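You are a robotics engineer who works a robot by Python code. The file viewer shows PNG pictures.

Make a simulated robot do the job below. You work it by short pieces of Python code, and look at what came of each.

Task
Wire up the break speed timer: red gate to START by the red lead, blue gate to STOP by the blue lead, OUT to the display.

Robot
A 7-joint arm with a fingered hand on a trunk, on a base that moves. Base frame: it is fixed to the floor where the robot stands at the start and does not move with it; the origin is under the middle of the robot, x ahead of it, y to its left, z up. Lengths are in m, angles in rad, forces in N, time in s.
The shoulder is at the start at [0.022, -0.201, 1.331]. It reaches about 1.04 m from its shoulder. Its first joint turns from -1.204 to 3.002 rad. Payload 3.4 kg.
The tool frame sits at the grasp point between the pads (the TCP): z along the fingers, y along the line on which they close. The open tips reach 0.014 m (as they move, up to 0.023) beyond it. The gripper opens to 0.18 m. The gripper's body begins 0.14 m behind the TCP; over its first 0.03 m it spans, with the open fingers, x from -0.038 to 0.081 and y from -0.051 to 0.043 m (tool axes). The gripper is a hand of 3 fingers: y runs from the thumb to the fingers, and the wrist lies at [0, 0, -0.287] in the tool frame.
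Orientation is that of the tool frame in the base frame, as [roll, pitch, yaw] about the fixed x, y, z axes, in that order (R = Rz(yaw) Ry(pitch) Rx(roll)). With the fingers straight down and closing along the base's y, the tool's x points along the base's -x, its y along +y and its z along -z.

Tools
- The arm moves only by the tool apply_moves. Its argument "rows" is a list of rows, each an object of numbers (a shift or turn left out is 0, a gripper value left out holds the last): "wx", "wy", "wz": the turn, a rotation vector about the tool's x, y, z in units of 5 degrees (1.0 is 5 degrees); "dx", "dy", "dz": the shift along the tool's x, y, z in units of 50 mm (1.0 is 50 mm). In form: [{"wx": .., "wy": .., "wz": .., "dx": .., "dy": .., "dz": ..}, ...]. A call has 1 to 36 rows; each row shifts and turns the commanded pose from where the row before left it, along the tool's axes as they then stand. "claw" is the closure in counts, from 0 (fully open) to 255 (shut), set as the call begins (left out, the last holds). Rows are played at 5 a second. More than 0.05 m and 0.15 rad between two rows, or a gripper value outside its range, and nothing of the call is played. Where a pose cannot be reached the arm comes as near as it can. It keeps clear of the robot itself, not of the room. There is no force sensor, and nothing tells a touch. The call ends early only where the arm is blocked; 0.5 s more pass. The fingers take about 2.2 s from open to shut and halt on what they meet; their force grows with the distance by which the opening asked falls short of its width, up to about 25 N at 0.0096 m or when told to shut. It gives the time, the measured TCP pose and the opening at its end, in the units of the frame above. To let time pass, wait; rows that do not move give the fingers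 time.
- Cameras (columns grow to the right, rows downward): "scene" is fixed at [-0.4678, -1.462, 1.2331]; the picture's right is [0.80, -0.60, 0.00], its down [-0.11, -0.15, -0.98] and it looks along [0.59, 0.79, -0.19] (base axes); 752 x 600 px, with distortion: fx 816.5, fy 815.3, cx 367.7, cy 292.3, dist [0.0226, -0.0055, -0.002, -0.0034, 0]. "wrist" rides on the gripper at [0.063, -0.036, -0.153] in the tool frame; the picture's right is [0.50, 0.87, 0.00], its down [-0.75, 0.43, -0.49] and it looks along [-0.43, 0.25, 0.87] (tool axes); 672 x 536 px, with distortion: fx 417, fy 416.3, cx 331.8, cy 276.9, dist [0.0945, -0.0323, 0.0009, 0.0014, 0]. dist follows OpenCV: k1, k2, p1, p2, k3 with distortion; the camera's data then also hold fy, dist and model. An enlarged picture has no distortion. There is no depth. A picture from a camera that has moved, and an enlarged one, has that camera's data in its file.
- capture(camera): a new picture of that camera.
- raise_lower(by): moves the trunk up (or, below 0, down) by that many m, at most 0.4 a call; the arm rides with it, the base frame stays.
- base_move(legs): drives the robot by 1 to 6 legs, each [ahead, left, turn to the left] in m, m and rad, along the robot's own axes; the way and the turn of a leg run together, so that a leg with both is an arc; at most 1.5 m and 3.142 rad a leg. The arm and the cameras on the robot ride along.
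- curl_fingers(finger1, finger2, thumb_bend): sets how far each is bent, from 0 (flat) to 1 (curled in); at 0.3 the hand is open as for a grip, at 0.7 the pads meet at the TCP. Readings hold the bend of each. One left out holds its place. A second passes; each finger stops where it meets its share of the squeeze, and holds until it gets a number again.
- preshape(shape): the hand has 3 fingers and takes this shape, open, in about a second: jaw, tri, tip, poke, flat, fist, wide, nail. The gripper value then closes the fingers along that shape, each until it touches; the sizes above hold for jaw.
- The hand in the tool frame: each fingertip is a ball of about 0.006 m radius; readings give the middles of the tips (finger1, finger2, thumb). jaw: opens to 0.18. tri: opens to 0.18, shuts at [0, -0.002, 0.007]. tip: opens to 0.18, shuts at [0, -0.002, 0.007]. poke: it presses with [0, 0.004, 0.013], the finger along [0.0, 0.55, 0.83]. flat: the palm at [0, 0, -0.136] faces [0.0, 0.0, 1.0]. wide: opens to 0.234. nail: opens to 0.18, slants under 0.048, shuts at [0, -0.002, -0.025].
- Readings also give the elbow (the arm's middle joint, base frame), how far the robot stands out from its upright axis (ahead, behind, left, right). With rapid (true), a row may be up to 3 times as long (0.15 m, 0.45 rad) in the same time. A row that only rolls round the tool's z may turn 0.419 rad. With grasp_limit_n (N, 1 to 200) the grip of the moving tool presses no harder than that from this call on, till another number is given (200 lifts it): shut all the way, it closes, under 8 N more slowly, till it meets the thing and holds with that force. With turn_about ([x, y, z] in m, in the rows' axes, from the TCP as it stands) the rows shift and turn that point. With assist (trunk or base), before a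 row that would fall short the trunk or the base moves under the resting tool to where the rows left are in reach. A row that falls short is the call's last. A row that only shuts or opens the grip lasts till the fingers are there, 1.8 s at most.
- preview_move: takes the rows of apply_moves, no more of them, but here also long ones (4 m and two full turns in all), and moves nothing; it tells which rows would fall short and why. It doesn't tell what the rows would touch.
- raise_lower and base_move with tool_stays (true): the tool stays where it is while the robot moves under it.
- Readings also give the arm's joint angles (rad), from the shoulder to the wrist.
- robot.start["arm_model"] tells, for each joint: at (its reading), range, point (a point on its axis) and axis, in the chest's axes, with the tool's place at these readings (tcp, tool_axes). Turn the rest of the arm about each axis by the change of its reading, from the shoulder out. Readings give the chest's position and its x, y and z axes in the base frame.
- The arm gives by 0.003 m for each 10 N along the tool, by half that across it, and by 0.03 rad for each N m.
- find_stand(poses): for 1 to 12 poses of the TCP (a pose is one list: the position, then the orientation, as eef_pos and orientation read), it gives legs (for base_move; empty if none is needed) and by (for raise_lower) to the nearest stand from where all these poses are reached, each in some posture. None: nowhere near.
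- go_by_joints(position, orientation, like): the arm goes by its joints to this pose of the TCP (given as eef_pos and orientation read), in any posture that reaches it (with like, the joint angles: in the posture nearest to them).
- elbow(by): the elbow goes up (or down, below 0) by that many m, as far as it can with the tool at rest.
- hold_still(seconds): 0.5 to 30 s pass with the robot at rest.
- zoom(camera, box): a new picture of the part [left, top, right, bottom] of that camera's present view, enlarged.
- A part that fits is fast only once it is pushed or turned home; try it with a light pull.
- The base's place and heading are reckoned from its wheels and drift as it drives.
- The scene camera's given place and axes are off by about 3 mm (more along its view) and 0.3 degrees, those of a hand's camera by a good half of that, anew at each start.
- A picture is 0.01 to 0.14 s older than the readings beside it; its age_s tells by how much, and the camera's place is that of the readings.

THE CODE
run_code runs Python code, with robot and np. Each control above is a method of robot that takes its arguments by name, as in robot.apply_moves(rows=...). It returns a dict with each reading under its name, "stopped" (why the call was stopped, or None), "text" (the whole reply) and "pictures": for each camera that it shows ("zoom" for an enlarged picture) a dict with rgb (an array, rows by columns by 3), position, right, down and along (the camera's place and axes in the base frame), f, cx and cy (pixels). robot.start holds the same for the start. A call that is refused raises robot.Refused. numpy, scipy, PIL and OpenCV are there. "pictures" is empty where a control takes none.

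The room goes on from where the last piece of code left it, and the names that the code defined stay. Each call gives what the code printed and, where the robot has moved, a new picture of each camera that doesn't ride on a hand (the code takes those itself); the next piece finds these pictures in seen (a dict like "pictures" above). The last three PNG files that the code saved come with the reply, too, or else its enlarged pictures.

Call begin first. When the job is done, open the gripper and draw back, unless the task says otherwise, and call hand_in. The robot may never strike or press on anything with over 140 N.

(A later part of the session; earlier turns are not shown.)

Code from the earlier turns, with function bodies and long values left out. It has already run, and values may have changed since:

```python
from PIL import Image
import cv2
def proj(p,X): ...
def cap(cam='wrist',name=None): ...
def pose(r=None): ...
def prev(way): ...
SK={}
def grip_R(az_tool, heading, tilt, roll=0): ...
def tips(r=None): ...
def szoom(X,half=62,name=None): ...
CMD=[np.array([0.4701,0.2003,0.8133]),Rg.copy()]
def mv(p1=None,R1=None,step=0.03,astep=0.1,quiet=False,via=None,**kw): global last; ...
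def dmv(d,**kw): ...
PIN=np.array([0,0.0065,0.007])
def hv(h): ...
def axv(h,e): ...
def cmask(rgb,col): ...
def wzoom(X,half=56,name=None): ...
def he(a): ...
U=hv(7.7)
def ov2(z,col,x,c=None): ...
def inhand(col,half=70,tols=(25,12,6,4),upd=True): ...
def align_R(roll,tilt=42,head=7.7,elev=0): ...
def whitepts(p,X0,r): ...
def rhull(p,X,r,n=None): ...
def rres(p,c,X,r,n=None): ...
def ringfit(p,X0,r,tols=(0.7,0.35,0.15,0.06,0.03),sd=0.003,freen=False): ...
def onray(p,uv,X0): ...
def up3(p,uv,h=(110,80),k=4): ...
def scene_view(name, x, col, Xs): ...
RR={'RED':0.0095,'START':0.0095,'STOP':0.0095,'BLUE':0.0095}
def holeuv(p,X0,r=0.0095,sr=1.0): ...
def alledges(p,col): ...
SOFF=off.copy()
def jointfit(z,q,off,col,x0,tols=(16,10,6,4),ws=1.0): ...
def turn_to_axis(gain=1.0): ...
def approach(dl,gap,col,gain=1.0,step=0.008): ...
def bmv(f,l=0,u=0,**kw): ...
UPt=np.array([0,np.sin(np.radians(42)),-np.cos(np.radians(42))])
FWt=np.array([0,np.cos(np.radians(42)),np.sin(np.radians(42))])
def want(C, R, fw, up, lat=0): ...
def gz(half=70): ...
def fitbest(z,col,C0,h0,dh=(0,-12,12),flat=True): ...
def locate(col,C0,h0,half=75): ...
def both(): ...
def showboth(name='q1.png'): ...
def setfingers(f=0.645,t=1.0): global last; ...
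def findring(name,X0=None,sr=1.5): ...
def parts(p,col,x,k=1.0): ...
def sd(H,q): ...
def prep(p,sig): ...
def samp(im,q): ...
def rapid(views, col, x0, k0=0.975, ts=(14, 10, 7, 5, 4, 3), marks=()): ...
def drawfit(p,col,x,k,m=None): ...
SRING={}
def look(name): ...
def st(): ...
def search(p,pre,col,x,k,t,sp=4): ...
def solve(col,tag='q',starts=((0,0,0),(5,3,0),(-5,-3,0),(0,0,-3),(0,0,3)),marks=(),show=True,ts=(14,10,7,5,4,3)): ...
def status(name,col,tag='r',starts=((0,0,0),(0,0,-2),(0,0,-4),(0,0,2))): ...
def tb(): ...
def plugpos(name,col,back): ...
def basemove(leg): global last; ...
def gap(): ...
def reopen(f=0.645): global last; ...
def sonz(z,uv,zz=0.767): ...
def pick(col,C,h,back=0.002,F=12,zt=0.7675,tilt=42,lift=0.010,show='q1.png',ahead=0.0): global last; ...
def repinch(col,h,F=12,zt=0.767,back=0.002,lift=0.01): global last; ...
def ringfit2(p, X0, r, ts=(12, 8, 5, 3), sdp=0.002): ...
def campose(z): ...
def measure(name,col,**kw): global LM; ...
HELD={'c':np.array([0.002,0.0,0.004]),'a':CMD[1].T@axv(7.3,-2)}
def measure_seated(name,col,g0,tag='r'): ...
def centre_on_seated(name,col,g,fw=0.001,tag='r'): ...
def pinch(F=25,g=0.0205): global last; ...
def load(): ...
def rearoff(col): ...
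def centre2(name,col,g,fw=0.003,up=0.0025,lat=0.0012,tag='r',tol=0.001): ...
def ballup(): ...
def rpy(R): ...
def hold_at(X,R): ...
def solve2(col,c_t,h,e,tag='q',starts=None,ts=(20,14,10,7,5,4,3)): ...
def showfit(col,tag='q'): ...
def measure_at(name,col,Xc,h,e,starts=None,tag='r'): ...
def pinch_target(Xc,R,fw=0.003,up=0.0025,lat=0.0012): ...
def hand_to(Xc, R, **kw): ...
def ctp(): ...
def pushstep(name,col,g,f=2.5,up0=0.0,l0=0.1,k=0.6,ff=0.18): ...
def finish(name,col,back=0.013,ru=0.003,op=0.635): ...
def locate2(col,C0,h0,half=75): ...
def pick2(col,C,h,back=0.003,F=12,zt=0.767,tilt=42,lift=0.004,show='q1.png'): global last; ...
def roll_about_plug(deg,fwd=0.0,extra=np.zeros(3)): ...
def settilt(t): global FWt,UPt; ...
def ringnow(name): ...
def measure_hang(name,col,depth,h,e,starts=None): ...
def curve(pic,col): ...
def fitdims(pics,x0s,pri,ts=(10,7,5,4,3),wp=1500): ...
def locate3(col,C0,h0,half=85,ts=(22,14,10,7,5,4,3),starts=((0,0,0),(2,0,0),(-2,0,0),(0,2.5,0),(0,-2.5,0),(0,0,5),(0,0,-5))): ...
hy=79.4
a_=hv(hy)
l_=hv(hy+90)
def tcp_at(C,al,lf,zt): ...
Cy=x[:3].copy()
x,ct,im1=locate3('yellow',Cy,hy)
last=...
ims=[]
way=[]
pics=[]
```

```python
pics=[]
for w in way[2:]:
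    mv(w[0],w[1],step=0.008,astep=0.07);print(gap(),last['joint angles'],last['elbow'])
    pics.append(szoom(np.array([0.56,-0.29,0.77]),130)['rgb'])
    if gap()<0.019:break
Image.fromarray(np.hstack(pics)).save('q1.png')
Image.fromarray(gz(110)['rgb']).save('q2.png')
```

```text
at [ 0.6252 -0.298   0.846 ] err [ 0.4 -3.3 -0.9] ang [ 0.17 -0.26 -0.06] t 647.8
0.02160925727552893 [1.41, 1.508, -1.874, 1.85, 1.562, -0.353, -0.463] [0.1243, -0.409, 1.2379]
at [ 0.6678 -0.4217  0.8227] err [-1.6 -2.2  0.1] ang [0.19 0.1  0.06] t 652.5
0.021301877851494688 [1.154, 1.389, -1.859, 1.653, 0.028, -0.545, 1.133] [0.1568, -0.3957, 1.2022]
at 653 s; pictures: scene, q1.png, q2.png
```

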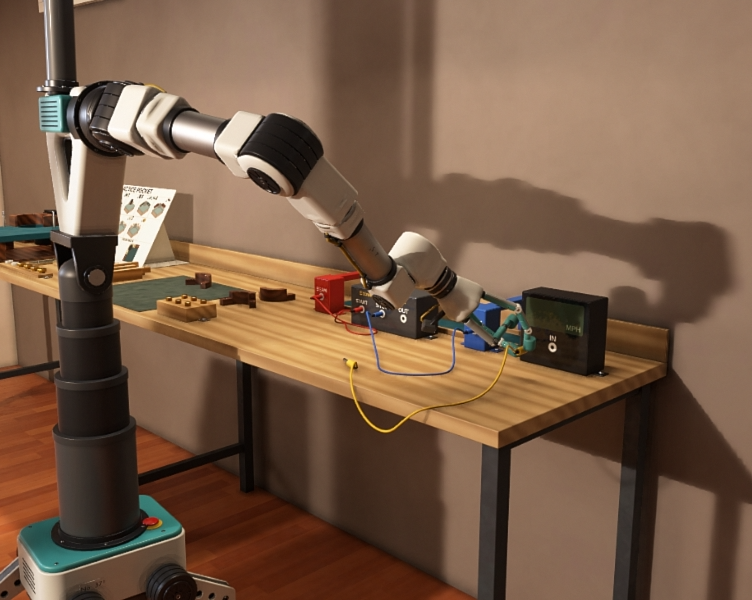

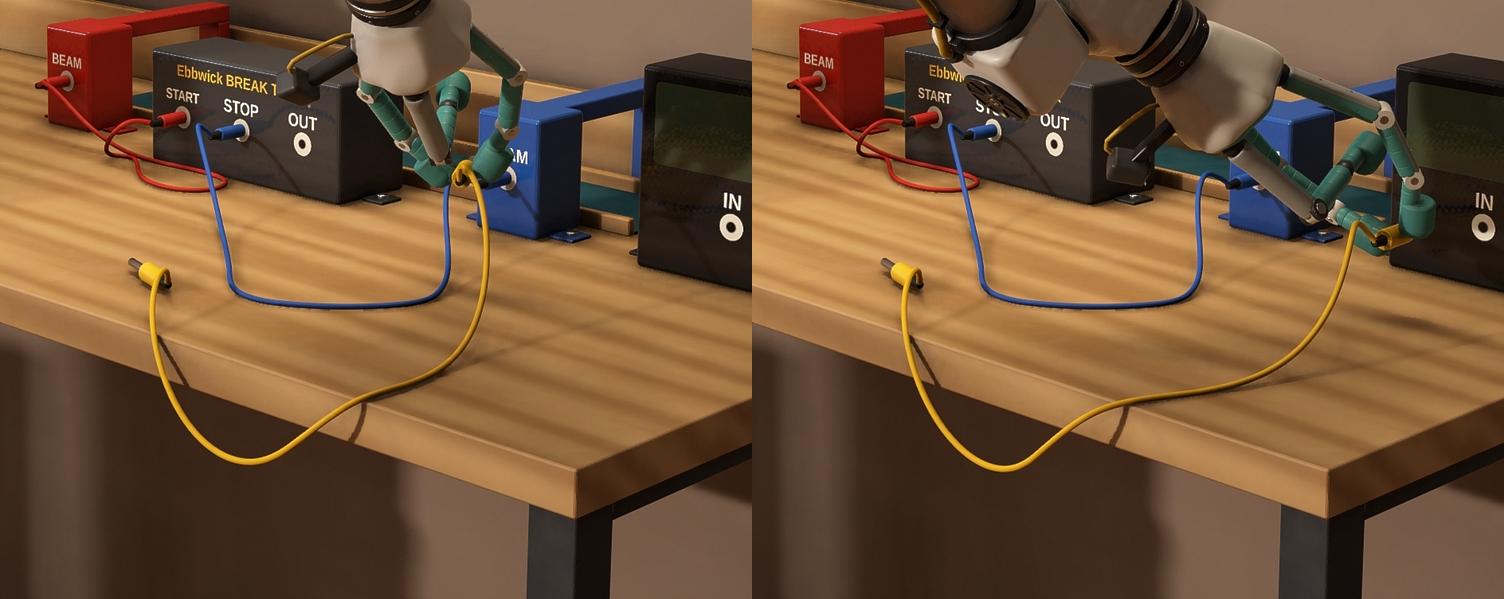

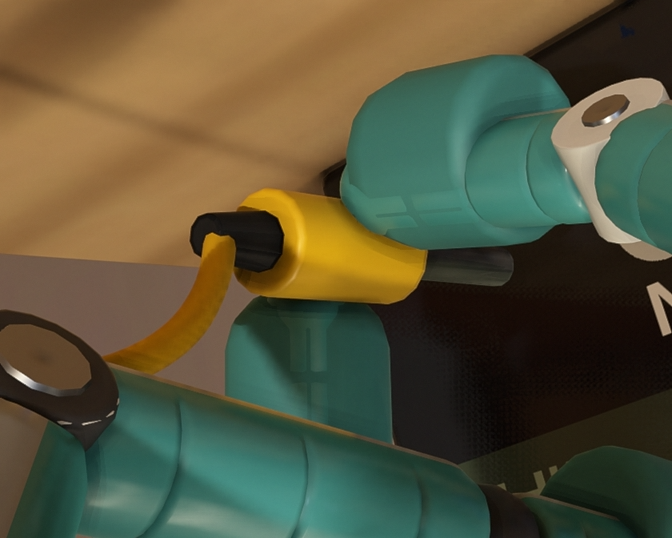

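```python
def measure(name,col,**kw):
    global LM
    big=col=='yellow'
    p,R=campose(cap());c0=p+R@HELD['c']
    z=wzoom(c0+R@HELD['a']*(0.008 if big else 0.004),78 if big else 70);zr=wzoom(SK[name],60)
    p,R=campose(z);c0=p+R@HELD['c'];h0,e0=he(R@HELD['a'])
    try: Xs,i2,r,n=ringfit2(zr,SK[name],RR[name],ts=(30,16,8,5,3),sdp=0.0003)
    except Exception as ex: print(ex);Xs,i2,r,n=SK[name].copy(),zr['rgb'],9,0
    if n<20 or r>0.7 or np.linalg.norm(Xs-SK[name])>0.004: print('ring not seen',r,n);Xs=SK[name].copy()
    off=SRING[name]-Xs
    s=szoom(SK[name]-U*0.02+SOFF)
    q=up3(s,(proj(s,SRING[name])+proj(s,c0+off-R@HELD['a']*0.023))/2+[4,0])
    LM=dict(x0=np.r_[c0,h0,e0],Xs=Xs,z=z,q=q,off=off,s=s,pose=(p,R),ringim=i2)
    print('socket',Xs,round(r,2),n,'pose diff',np.round((p-pose()[0])*1000,1))
    return solve(col,**kw)
mv(hold_at(SK['IN']-U*0.062,CMD[1]),step=0.008)
X,im=findring('IN',sr=1.0)
Image.fromarray(im).save('q3.png')
if np.linalg.norm(X-SK['IN'])<0.012: SK['IN']=X.copy()
HELD['c']=np.array([0.001,0.003,0.006]);HELD['a']=CMD[1].T@axv(9,2)
dl=measure('IN','yellow',starts=((0,0,0),(0,5,0),(0,-5,0),(5,0,0),(-5,0,0),(0,0,-3),(0,0,3),(5,5,0)));print(ballup());showfit('yellow')
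```

```text
at [ 0.7124 -0.4161  0.8072] err [ 0.4 -2.3 -0.4] ang [ 0.31  0.06 -0.02] t 654.4
IN [ 0.7833 -0.4052  0.8057] moved [ 2.9 -0.5  0. ] 0.37 387
ring not seen 0.13167757163799365 113
socket [ 0.7833 -0.4052  0.8057] 0.13 113 pose diff [1.4 1.2 1.5]
h,e [8.9 1.7] k 0.999 score 229 tool c [0.0015 0.002  0.0064] tips [[0.0106, 0.002, 0.0051], [-0.0107, 0.0018, 0.0049]] 
 socket-tip (fwd,left,up) mm [21.4 -0.3 -0.6]
[-1.   0.9]
at 654 s; pictures: scene, q3.png, q1.png, q2.png
```

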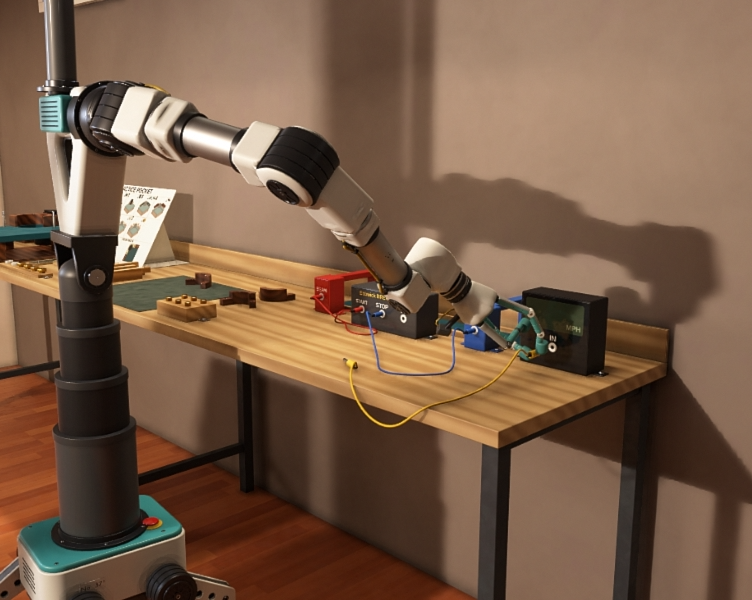

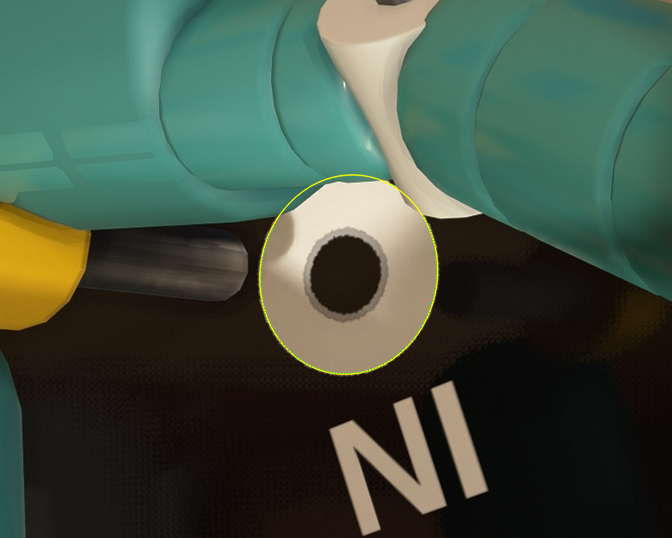

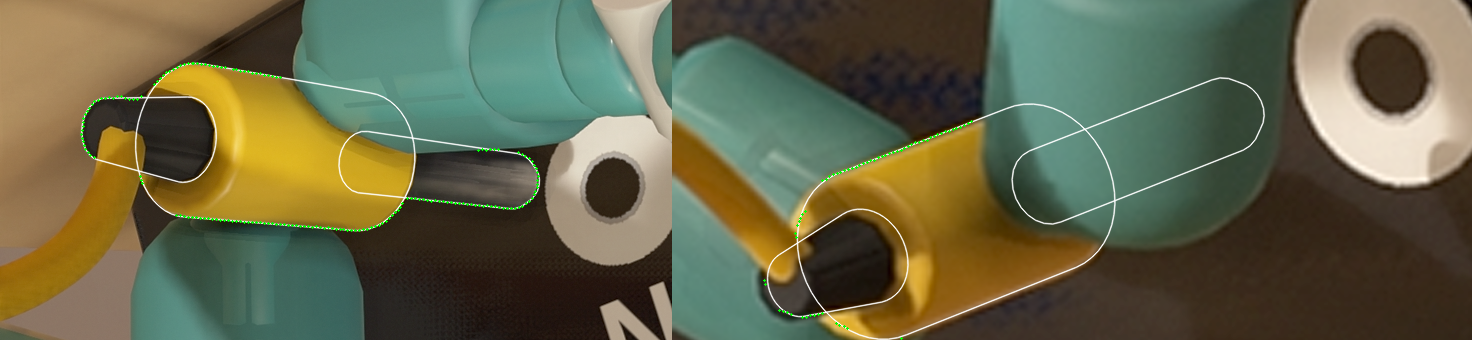

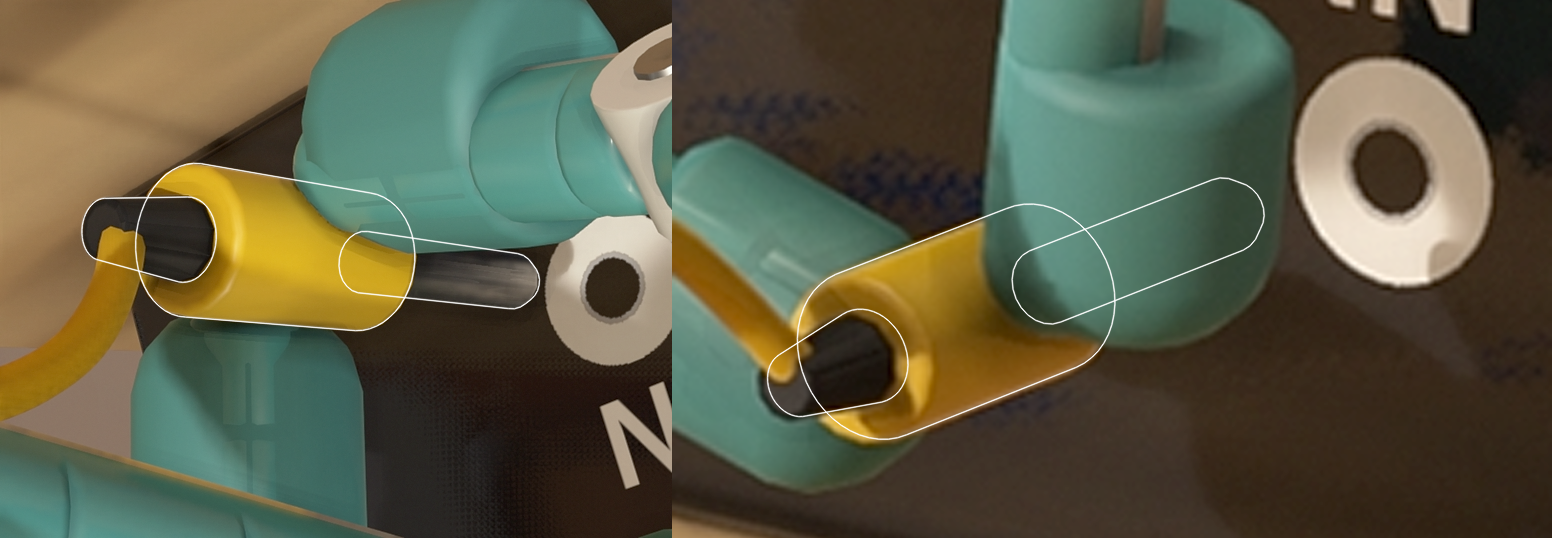

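```python
zr=wzoom(SK['IN'],60)
Xs,i2,r,n=ringfit2(zr,SK['IN'],RR['IN'],ts=(30,16,8,5,3),sdp=0.0003);print(Xs,r,n)
Image.fromarray(i2).save('q1.png')
```

```text
[ 0.7793 -0.4039  0.8066] 0.10862320701154715 114
at 654 s; pictures: q1.png
```

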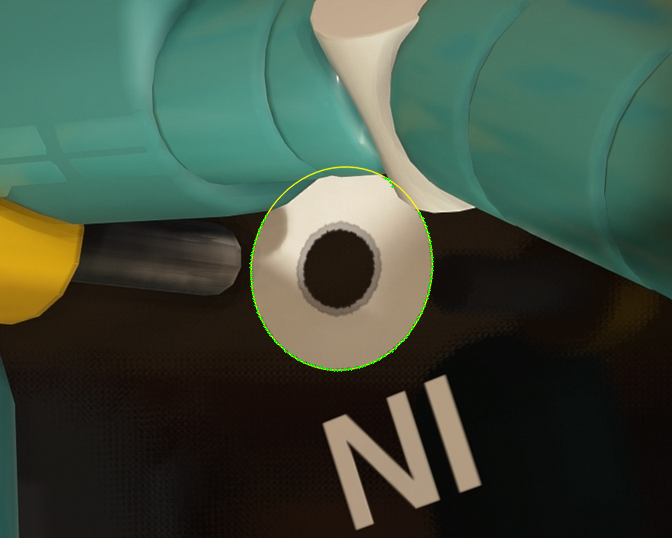

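```python
SK['IN']=np.array([0.7803,-0.4042,0.8064])
dl=measure('IN','yellow')
approach(dl,0.008,'yellow')
dl=measure('IN','yellow')
approach(dl*np.array([1,0.9,0.9]),0.002,'yellow',gain=0.5)
dl=measure('IN','yellow');print(ballup());showfit('yellow')
```

```text
socket [ 0.7793 -0.4039  0.8066] 0.38 115 pose diff [1.4 1.2 1.5]
h,e [8.8 1.6] k 0.989 score 210 tool c [0.0022 0.0016 0.0045] tips [[0.0106, 0.002, 0.0051], [-0.0107, 0.0018, 0.0049]] 
 socket-tip (fwd,left,up) mm [19.1  0.5 -0.2]
at [ 0.7216 -0.4106  0.8086] err [-1.3  0.4 -0.1] ang [0.13 0.19 0.1 ] t 655.3
socket [ 0.7785 -0.4028  0.8072] 0.43 103 pose diff [2.  0.3 1.6]
h,e [ 7.6 -0.1] k 0.983 score 209 tool c [0.0026 0.0013 0.0035] tips [[0.0106, 0.002, 0.0051], [-0.0107, 0.0018, 0.0049]] 
 socket-tip (fwd,left,up) mm [ 9.  -1.2  0. ]
at [ 0.7293 -0.4118  0.8078] err [-0.7 -0.7 -1. ] ang [0.24 0.18 0.08] t 655.9
socket [ 0.7783 -0.403   0.8074] 0.11 95 pose diff [0.8 1.1 2.2]
h,e [8.  0.8] k 0.978 score 218 tool c [0.0028 0.0012 0.0033] tips [[0.0106, 0.002, 0.0051], [-0.0107, 0.0018, 0.0049]] 
 socket-tip (fwd,left,up) mm [ 2.6 -0.6 -0.3]
[ 1.6 -0.8]
at 656 s; pictures: scene, q1.png, q2.png
```

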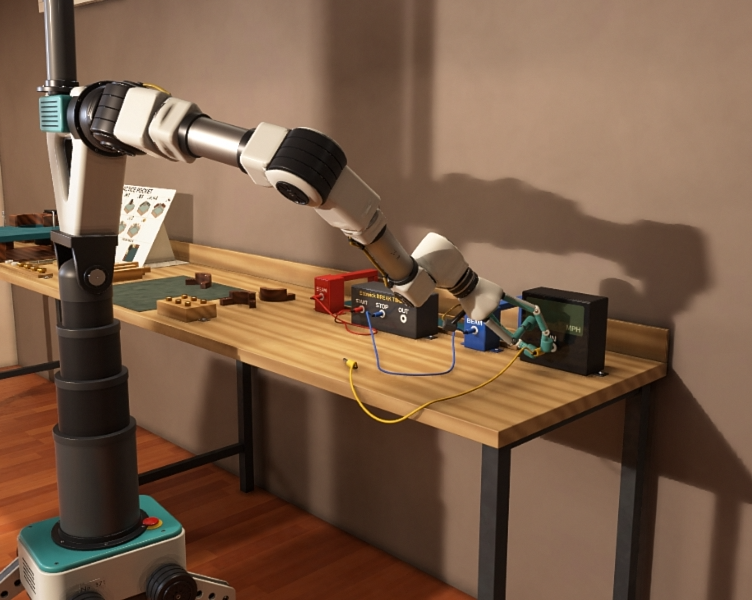

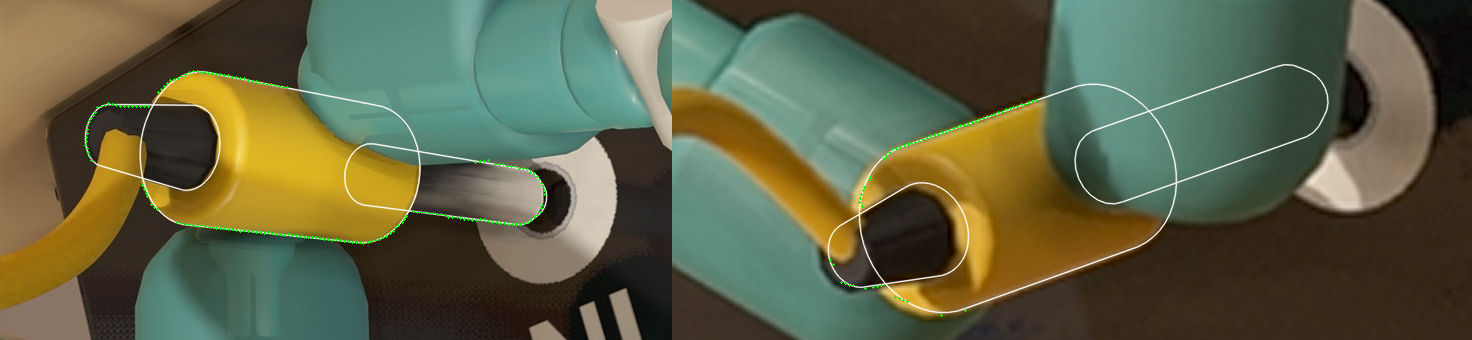

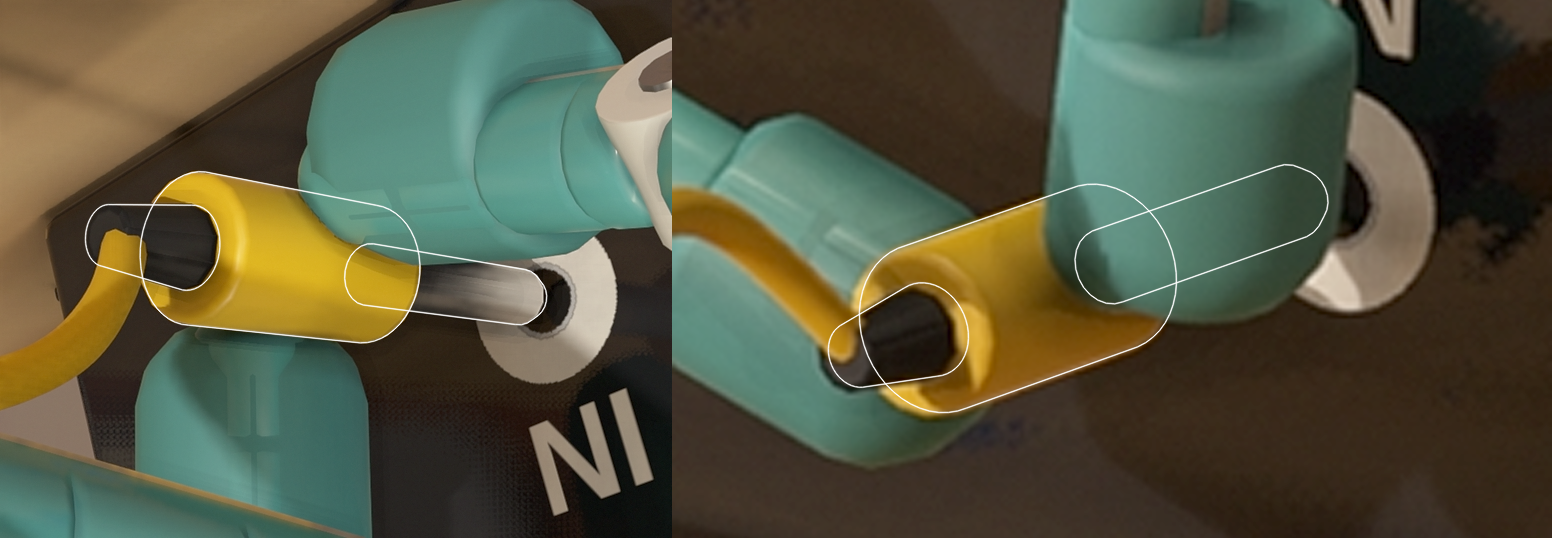

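```python
RU=CMD[1]@UPt;RU=RU-(RU@U)*U
bmv(6.0,-0.5,-0.3,step=0.002)
g=status('IN','yellow');st();print(rearoff('yellow'),load(),ballup(),gap())
```

```text
at [ 0.7365 -0.4114  0.8076] err [ 0.5 -0.6 -0.9] ang [0.13 0.17 0.13] t 657.6
socket [ 0.7799 -0.4044  0.8063] 0.18 75 pose diff [ 1.1 -0.8  1.2]
h,e [8.1 1.3] k 0.983 score 166 tool c [0.0027 0.0012 0.0039] tips [[0.0106, 0.002, 0.0051], [-0.0107, 0.0018, 0.0049]] 
 socket-tip (fwd,left,up) mm [-3.6  0.5 -0.3]
   gap to face 26.4 mm; centre offset left 0.9 up 0.7
   tips [[0.0106, 0.002, 0.0051], [-0.0107, 0.0018, 0.0049]] [0.68, 0.69, 1.0]
[26.4071  1.0387  1.2241] (np.float64(-0.4), np.float64(-1.4)) [ 1.2 -0.4] 0.021301877851494688
at 658 s; pictures: scene, r1.png
```

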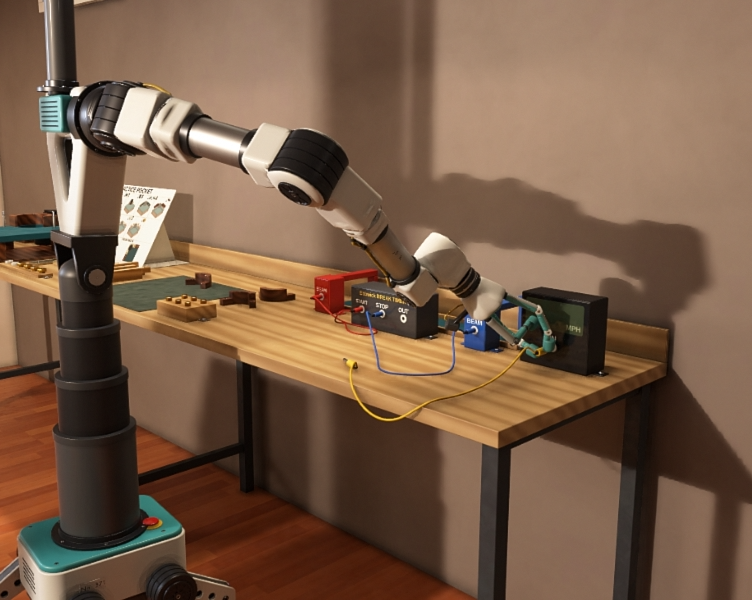

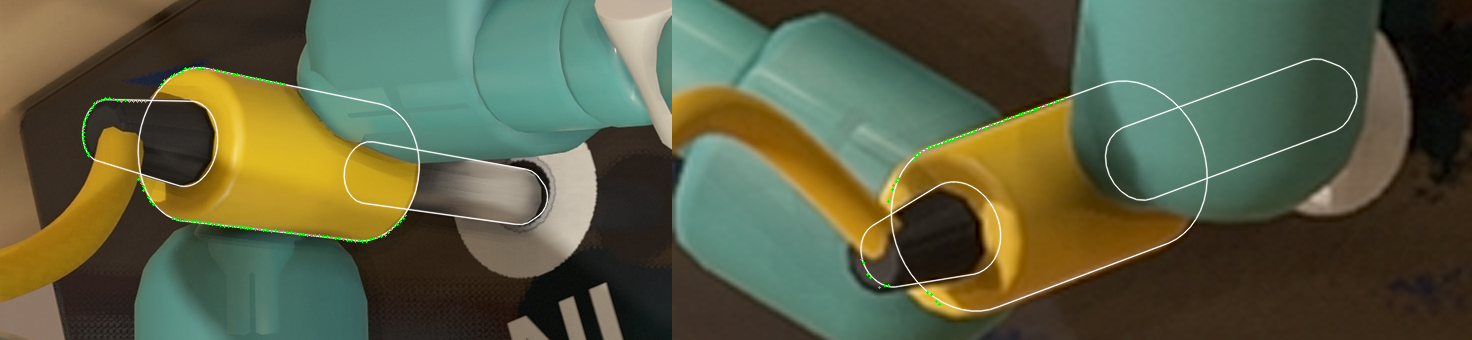

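```python
for i in range(4):
    bmv(3.8,np.clip(g[1]-0.7,-1,1)*0.8,np.clip(g[2]-0.1,-1,0.8)*0.8,step=0.002)
    b0=ballup()
    g=status('IN','yellow');st();print(rearoff('yellow'),load(),ballup(),gap(),'thumb',round((tips()[2]-SK['IN'])@U*1000,1))
    if gap()<0.0195 or ballup()[1]>2.5 or abs(ballup()[0]-b0[0])>2 or g[0]<12: break
```

```text
at [ 0.7389 -0.4114  0.8076] err [-0.9 -1.2 -1.3] ang [0.13 0.17 0.08] t 658.6
socket [ 0.7784 -0.4035  0.8064] 0.13 66 pose diff [1.1 0.5 2.1]
h,e [8.5 0.3] k 0.979 score 178 tool c [0.0027 0.0009 0.0036] tips [[0.0121, 0.0019, 0.0047], [-0.0107, 0.0018, 0.0049]] 
 socket-tip (fwd,left,up) mm [-7.1  0.5 -0.2]
   gap to face 22.9 mm; centre offset left 1.1 up -0.0
   tips [[0.0121, 0.0019, 0.0047], [-0.0107, 0.0018, 0.0049]] [0.68, 0.69, 1.0]
[22.8874  1.3899  0.1048] (np.float64(1.0), np.float64(-0.1)) [ 1.5 -0.2] 0.022801096464863266 thumb -24.7
at [ 0.7428 -0.4117  0.8088] err [-0.7 -2.3 -0.1] ang [0.13 0.17 0.08] t 659.5
socket [ 0.7785 -0.4028  0.8071] 0.39 67 pose diff [2.2 1.5 1.5]
h,e [9.4 0.6] k 0.977 score 177 tool c [0.003  0.0001 0.003 ] tips [[0.0122, 0.0007, 0.005], [-0.0099, 0.0014, 0.0034]] 
 socket-tip (fwd,left,up) mm [-10.8   0.   -0.2]
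   gap to face 19.2 mm; centre offset left 1.3 up 0.2
   tips [[0.0122, 0.0007, 0.005], [-0.0099, 0.0014, 0.0034]] [0.69, 0.69, 1.0]
[19.1388  2.0004  0.4868] (np.float64(1.0), np.float64(-1.3)) [ 1.5 -0.3] 0.02216889713089039 thumb -20.9
at [ 0.7475 -0.4093  0.8099] err [ 0.3 -0.9  0.9] ang [0.13 0.17 0.08] t 660.2
socket [ 0.7802 -0.4035  0.8059] 0.43 67 pose diff [ 0.4  0.2 -0.3]
h,e [8.6 0.8] k 0.982 score 182 tool c [ 0.0026 -0.0009  0.0032] tips [[0.0127, -0.0004, 0.0051], [-0.0092, 0.0009, 0.0033]] 
 socket-tip (fwd,left,up) mm [-11.7  -0.1  -0.2]
   gap to face 18.3 mm; centre offset left 0.5 up 0.3
   tips [[0.0127, -0.0004, 0.0051], [-0.0092, 0.0009, 0.0033]] [0.69, 0.69, 1.0]
[18.2464  0.8698  0.6657] (np.float64(-0.2), np.float64(-0.6)) [1.5 0.1] 0.02201226930600296 thumb -15.9
at [ 0.749  -0.4087  0.8089] err [-2.  -0.7 -0.3] ang [0.1  0.36 0.02] t 660.9
socket [ 0.7806 -0.4037  0.8064] 0.1 75 pose diff [ 2.6 -0.4  1.1]
h,e [9.  1.3] k 0.981 score 175 tool c [ 0.0029 -0.0027  0.0022] tips [[0.0119, -0.0009, 0.0038], [-0.0099, -0.0015, 0.004]] 
 socket-tip (fwd,left,up) mm [-13.   -0.3  -0.2]
   gap to face 17.0 mm; centre offset left 0.6 up 0.8
   tips [[0.0119, -0.0009, 0.0038], [-0.0099, -0.0015, 0.004]] [0.69, 0.7, 1.0]
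[17.007   1.1629  1.3093] (np.float64(2.1), np.float64(-0.4)) [ 2.2 -0.3] 0.02180917238227989 thumb -14.1
at 661 s; pictures: scene, r1.png
```

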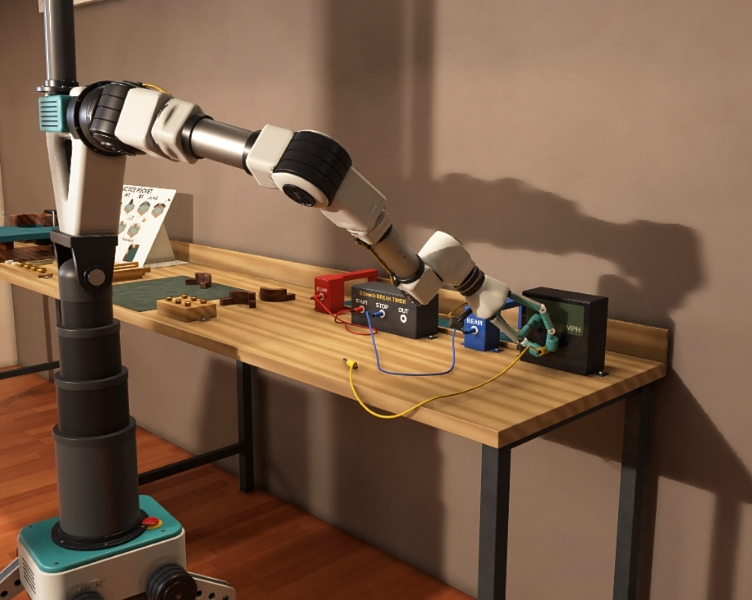

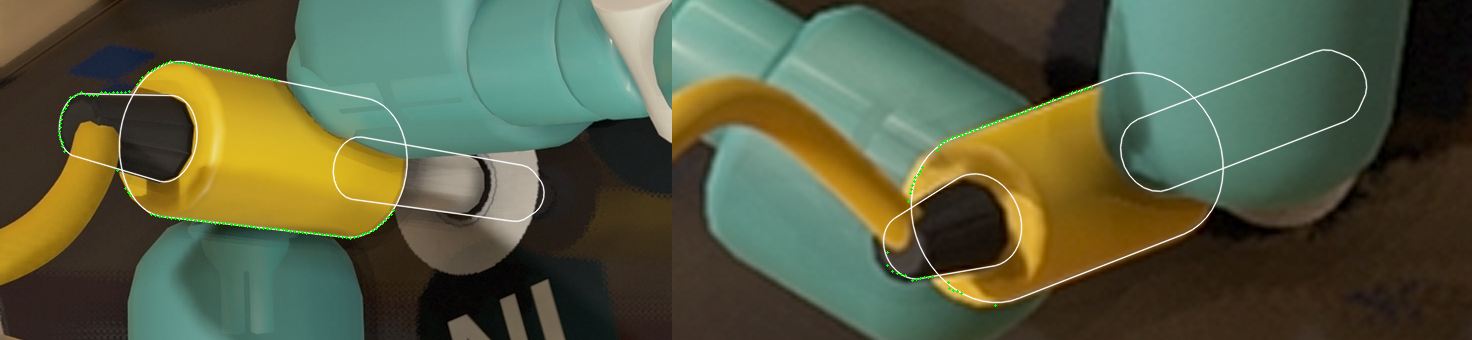

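```python
dmv(-U*0.002,step=0.002)
last=robot.apply_moves(rows=[{}],grasp_limit_n=25)
last=robot.curl_fingers(finger1=0.63,finger2=0.63);st()
print(measure_hang('IN','yellow',12.8,8,1));ctp()
settilt(56)
Rn=grip_R(90,7.7,56,-30);RU=Rn@UPt
hand_to(LM['x'][:3],Rn,up=-0.002,fw=0.004)
print(measure_hang('IN','yellow',12.8,8,1));ctp();print('thumb',(tips()[2]-SK['IN'])@U*1000,last['joint angles'])
showfit('yellow')
s=szoom(SK['IN']-U*0.06,62,'q3.png')
```

```text
at [ 0.7486 -0.4088  0.809 ] err [-0.4 -0.5 -0.2] ang [0.1  0.36 0.02] t 661.3
   tips [[0.0193, 0.0106, 0.0071], [-0.0189, 0.0107, 0.0072]] [0.63, 0.63, 1.0]
socket [ 0.7797 -0.4047  0.8081] 0.39 103 pose diff [ 1.6 -1.   3.2]
h,e [8.  1.5] k 0.981 score 218 tool c [ 0.0045 -0.0029  0.0018] tips [[0.0193, 0.0106, 0.0071], [-0.0189, 0.0107, 0.0072]] 
 socket-tip (fwd,left,up) mm [-13.   -0.2  -0.2]
   gap to face 17.0 mm; centre offset left -0.0 up 0.9
(np.float64(16.980176731193794), np.float64(-0.001861106029532523), np.float64(0.9390410297633878))
lat 4.5 fw -10.5 up -2.4
at [ 0.7358 -0.4084  0.8045] err [ 1.4  0.3 -0.7] ang [ 0.14  0.06 -0.26] t 665.6
socket [ 0.7802 -0.4032  0.8069] 0.31 75 pose diff [1.8 0.3 1.9]
h,e [7.4 1.4] k 0.985 score 125 tool c [-0.0004  0.0065  0.0109] tips [[0.0193, 0.0106, 0.0071], [-0.0198, 0.0105, 0.0082]] 
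 socket-tip (fwd,left,up) mm [-12.8   0.2  -0.1]
   gap to face 17.2 mm; centre offset left -0.0 up 0.9
(np.float64(17.154948007165974), np.float64(-0.01580592057663798), np.float64(0.9208842476509105))
lat -0.4 fw 3.2 up -2.2
thumb -45.553658748525734 [0.737, 1.232, -1.377, 1.269, -0.735, -0.269, 1.742]
at 666 s; pictures: scene, r1.png, q2.png, q3.png
```

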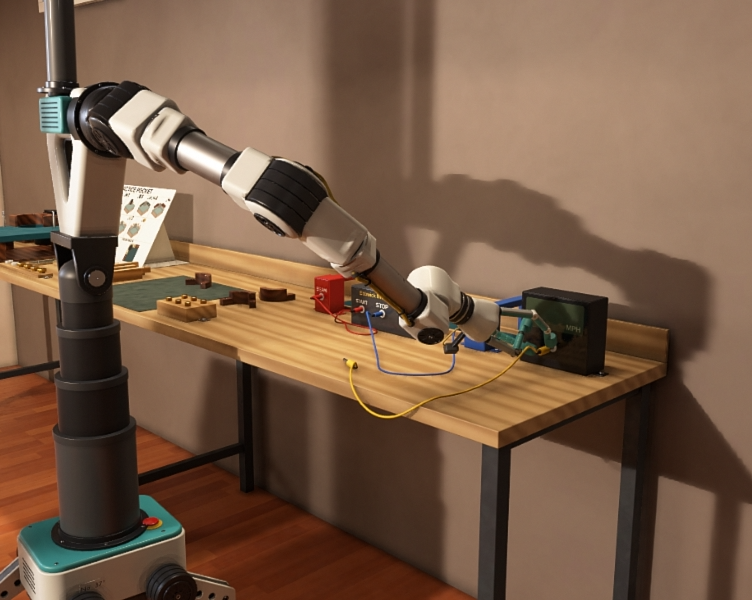

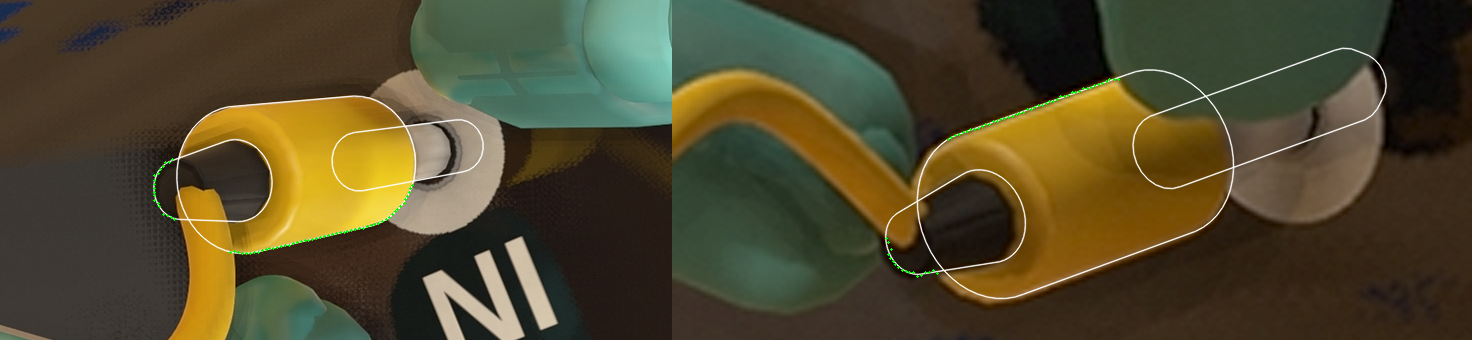

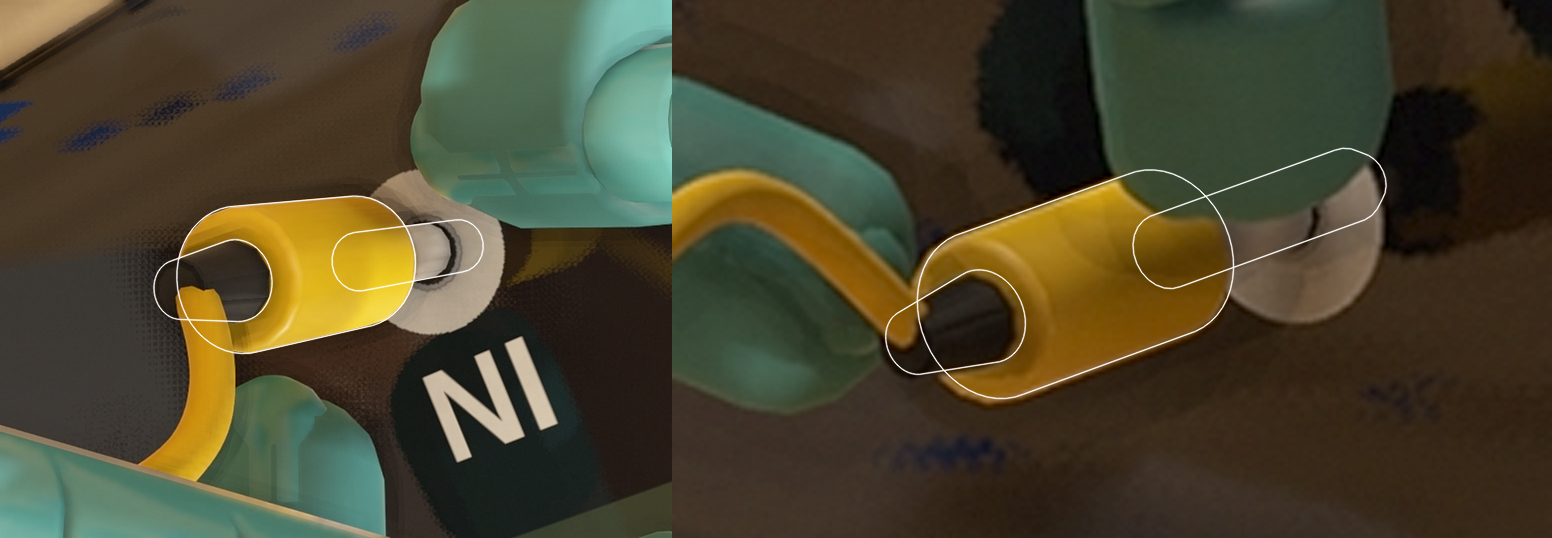

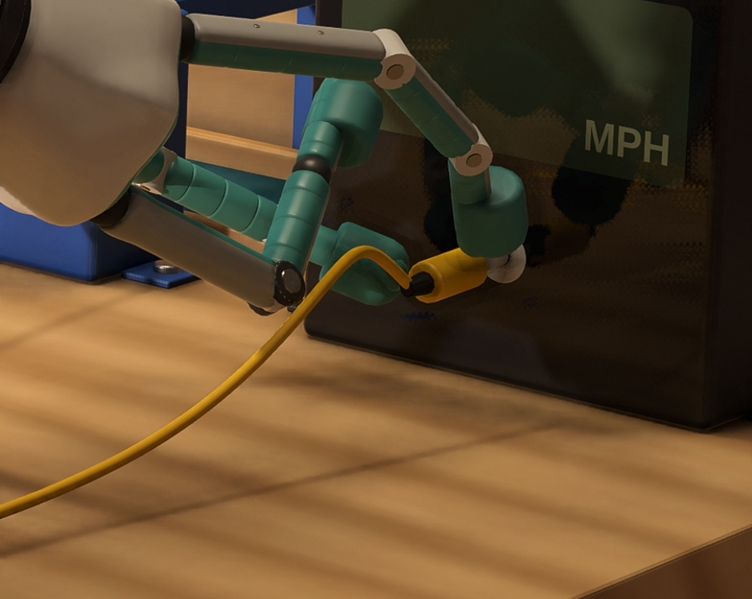

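```python
hand_to(LM['x'][:3],Rn,up=0.0016,fw=0.003,lat=0.0012)
print(measure_hang('IN','yellow',12.8,8,1));ctp()
ct=HELD['c']-PIN
if abs(ct@UPt-0.0016)>0.0009 or abs(ct[0]-0.0012)>0.001:
    hand_to(LM['x'][:3],Rn,up=0.0016,fw=0.003,lat=0.0012)
    print(measure_hang('IN','yellow',12.8,8,1));ctp()
pinch(25,g=0.0235)
dmv(U*0.005+RU*0.003,step=0.002);st()
print(measure_hang('IN','yellow',12.0,8,1,starts=[(0,0,0),(0,0,2),(0,0,-2),(0,0,-4),(1.5,1.5,0),(-1.5,-1.5,0)]));g=rearoff('yellow');print(g,load(),ballup(),gap())
```

```text
at [ 0.7367 -0.4115  0.8041] err [1.7 0.6 1.4] ang [ 0.14  0.11 -0.41] t 666.3
socket [ 0.7778 -0.4029  0.8057] 0.35 56 pose diff [-0.1  0.8 -0.5]
h,e [8.1 1.4] k 1.003 score 137 tool c [0.0015 0.0077 0.0077] tips [[0.0193, 0.0106, 0.0071], [-0.0198, 0.0105, 0.0082]] 
 socket-tip (fwd,left,up) mm [-11.9  -0.5   0. ]
   gap to face 18.1 mm; centre offset left -0.2 up 1.0
(np.float64(18.080563380068003), np.float64(-0.19510839066409244), np.float64(1.04144385028071))
lat 1.5 fw 1.2 up 0.6
at [ 0.7335 -0.4118  0.8015] err [ 0.2  0.7 -0.2] ang [ 0.14  0.11 -0.29] t 666.8
socket [ 0.78   -0.403   0.8051] 0.09 44 pose diff [3.2 0.5 0.1]
h,e [8.7 1.2] k 1.013 score 123 tool c [0.001  0.0099 0.0085] tips [[0.0193, 0.0106, 0.0071], [-0.0198, 0.0105, 0.0082]] 
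 socket-tip (fwd,left,up) mm [-11.6  -0.9   0.1]
   gap to face 18.4 mm; centre offset left -0.2 up 1.0
(np.float64(18.386452984733083), np.float64(-0.15370706482732677), np.float64(1.0391522179733492))
lat 1.0 fw 3.1 up 2.0
   tips [[0.01, 0.0027, 0.0034], [-0.0117, 0.0026, 0.0054]] [0.69, 0.68, 1.0]
gap 0.021792200439606828
at [ 0.7373 -0.4108  0.804 ] err [-0.8 -0.4 -0.3] ang [ 0.2   0.07 -0.38] t 668.9
   tips [[0.0097, 0.0006, 0.0036], [-0.0119, 0.0016, 0.0051]] [0.7, 0.69, 1.0]
ring not seen 9 13
socket [ 0.7803 -0.4042  0.8064] 9 13 pose diff [1.8 1.  1.5]
h,e [9.3 3.1] k 0.974 score 91 tool c [0.0002 0.0059 0.0103] tips [[0.0097, 0.0006, 0.0036], [-0.0119, 0.0016, 0.0051]] 
 socket-tip (fwd,left,up) mm [-13.3  -0.8  -0.6]
   gap to face 16.6 mm; centre offset left 0.4 up 1.7
(np.float64(16.643921742659465), np.float64(0.35593519477295554), np.float64(1.7336049676828225))
[16.6002  0.9953  3.0129] (np.float64(0.8), np.float64(-1.1)) [-7.6 -0.7] 0.021675100922487076
at 669 s; pictures: scene, r1.png
```

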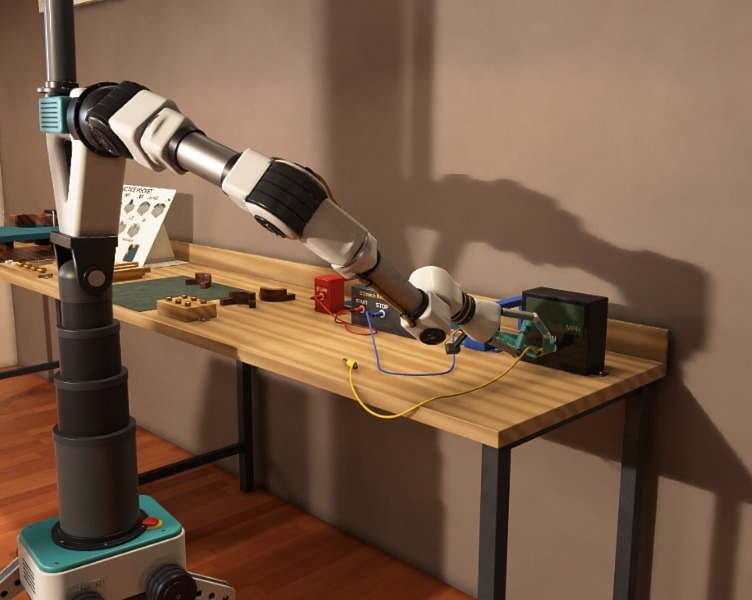

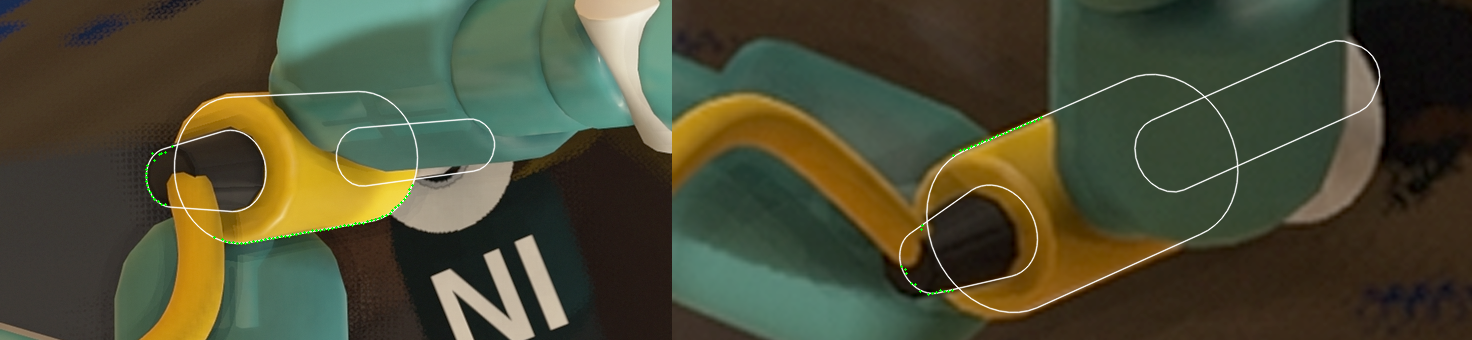

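```python
Image.fromarray(np.hstack([LM['z']['rgb'],wzoom(SK['IN'],60)['rgb']])).save('q1.png')
```

```text
at 669 s; pictures: q1.png
```

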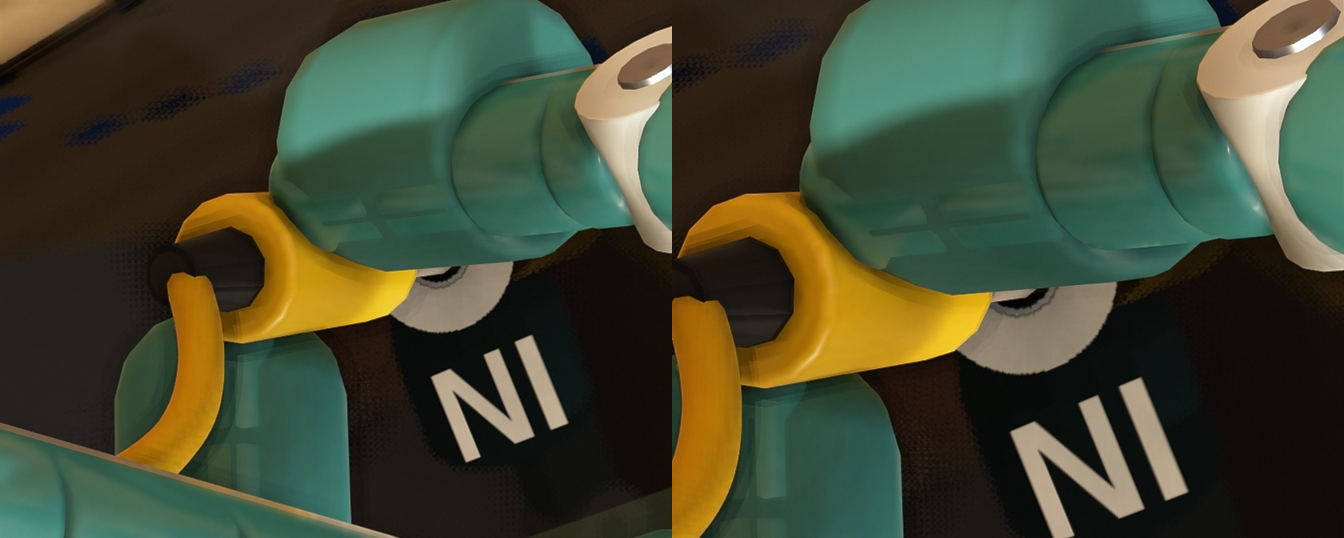

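```python
_cm0=cmask
def cmask(rgb,col):
    if col!='yellow': return _cm0(rgb,col)
    a=cv2.GaussianBlur(rgb,(0,0),1.0).astype(float)+1;R,G,B_=a[...,0],a[...,1],a[...,2]
    return (B_/G<0.38)&(G/R>0.5)&(R>70)|((G/R>0.78)&(B_/G<0.62)&(R>170))
def prep(p,sig):
    a=cv2.GaussianBlur(p['rgb'].astype(np.float32),(0,0),sig)
    R,G,B_=a[...,0]+1,a[...,1]+1,a[...,2]+1
    teal=(G>R*1.12)&(G>B_*0.92)&(G>38)
    return np.sqrt(a),teal
print(measure_hang('IN','yellow',12.0,8,2,starts=[(0,0,0),(0,0,2),(0,0,-2),(0,0,-4),(1.5,1.5,0),(-1.5,-1.5,0)]));g=rearoff('yellow');print(g,load(),ballup(),gap())
Image.fromarray(LM['ringim']).save('q1.png')
```

```text
socket [ 0.7804 -0.4036  0.8065] 0.07 54 pose diff [1.8 1.  1.5]
h,e [7.9 2.8] k 0.995 score 161 tool c [0.0005 0.0055 0.0096] tips [[0.0097, 0.0006, 0.0036], [-0.0119, 0.0016, 0.0051]] 
 socket-tip (fwd,left,up) mm [-12.4   0.4  -0.2]
   gap to face 17.6 mm; centre offset left 0.6 up 1.9
(np.float64(17.55774240834678), np.float64(0.5583472826371869), np.float64(1.9136102089661877))
[17.5293  0.6408  3.0642] (np.float64(0.8), np.float64(-1.1)) [-6.9 -0.7] 0.021675100922487076
at 669 s; pictures: r1.png, q1.png
```

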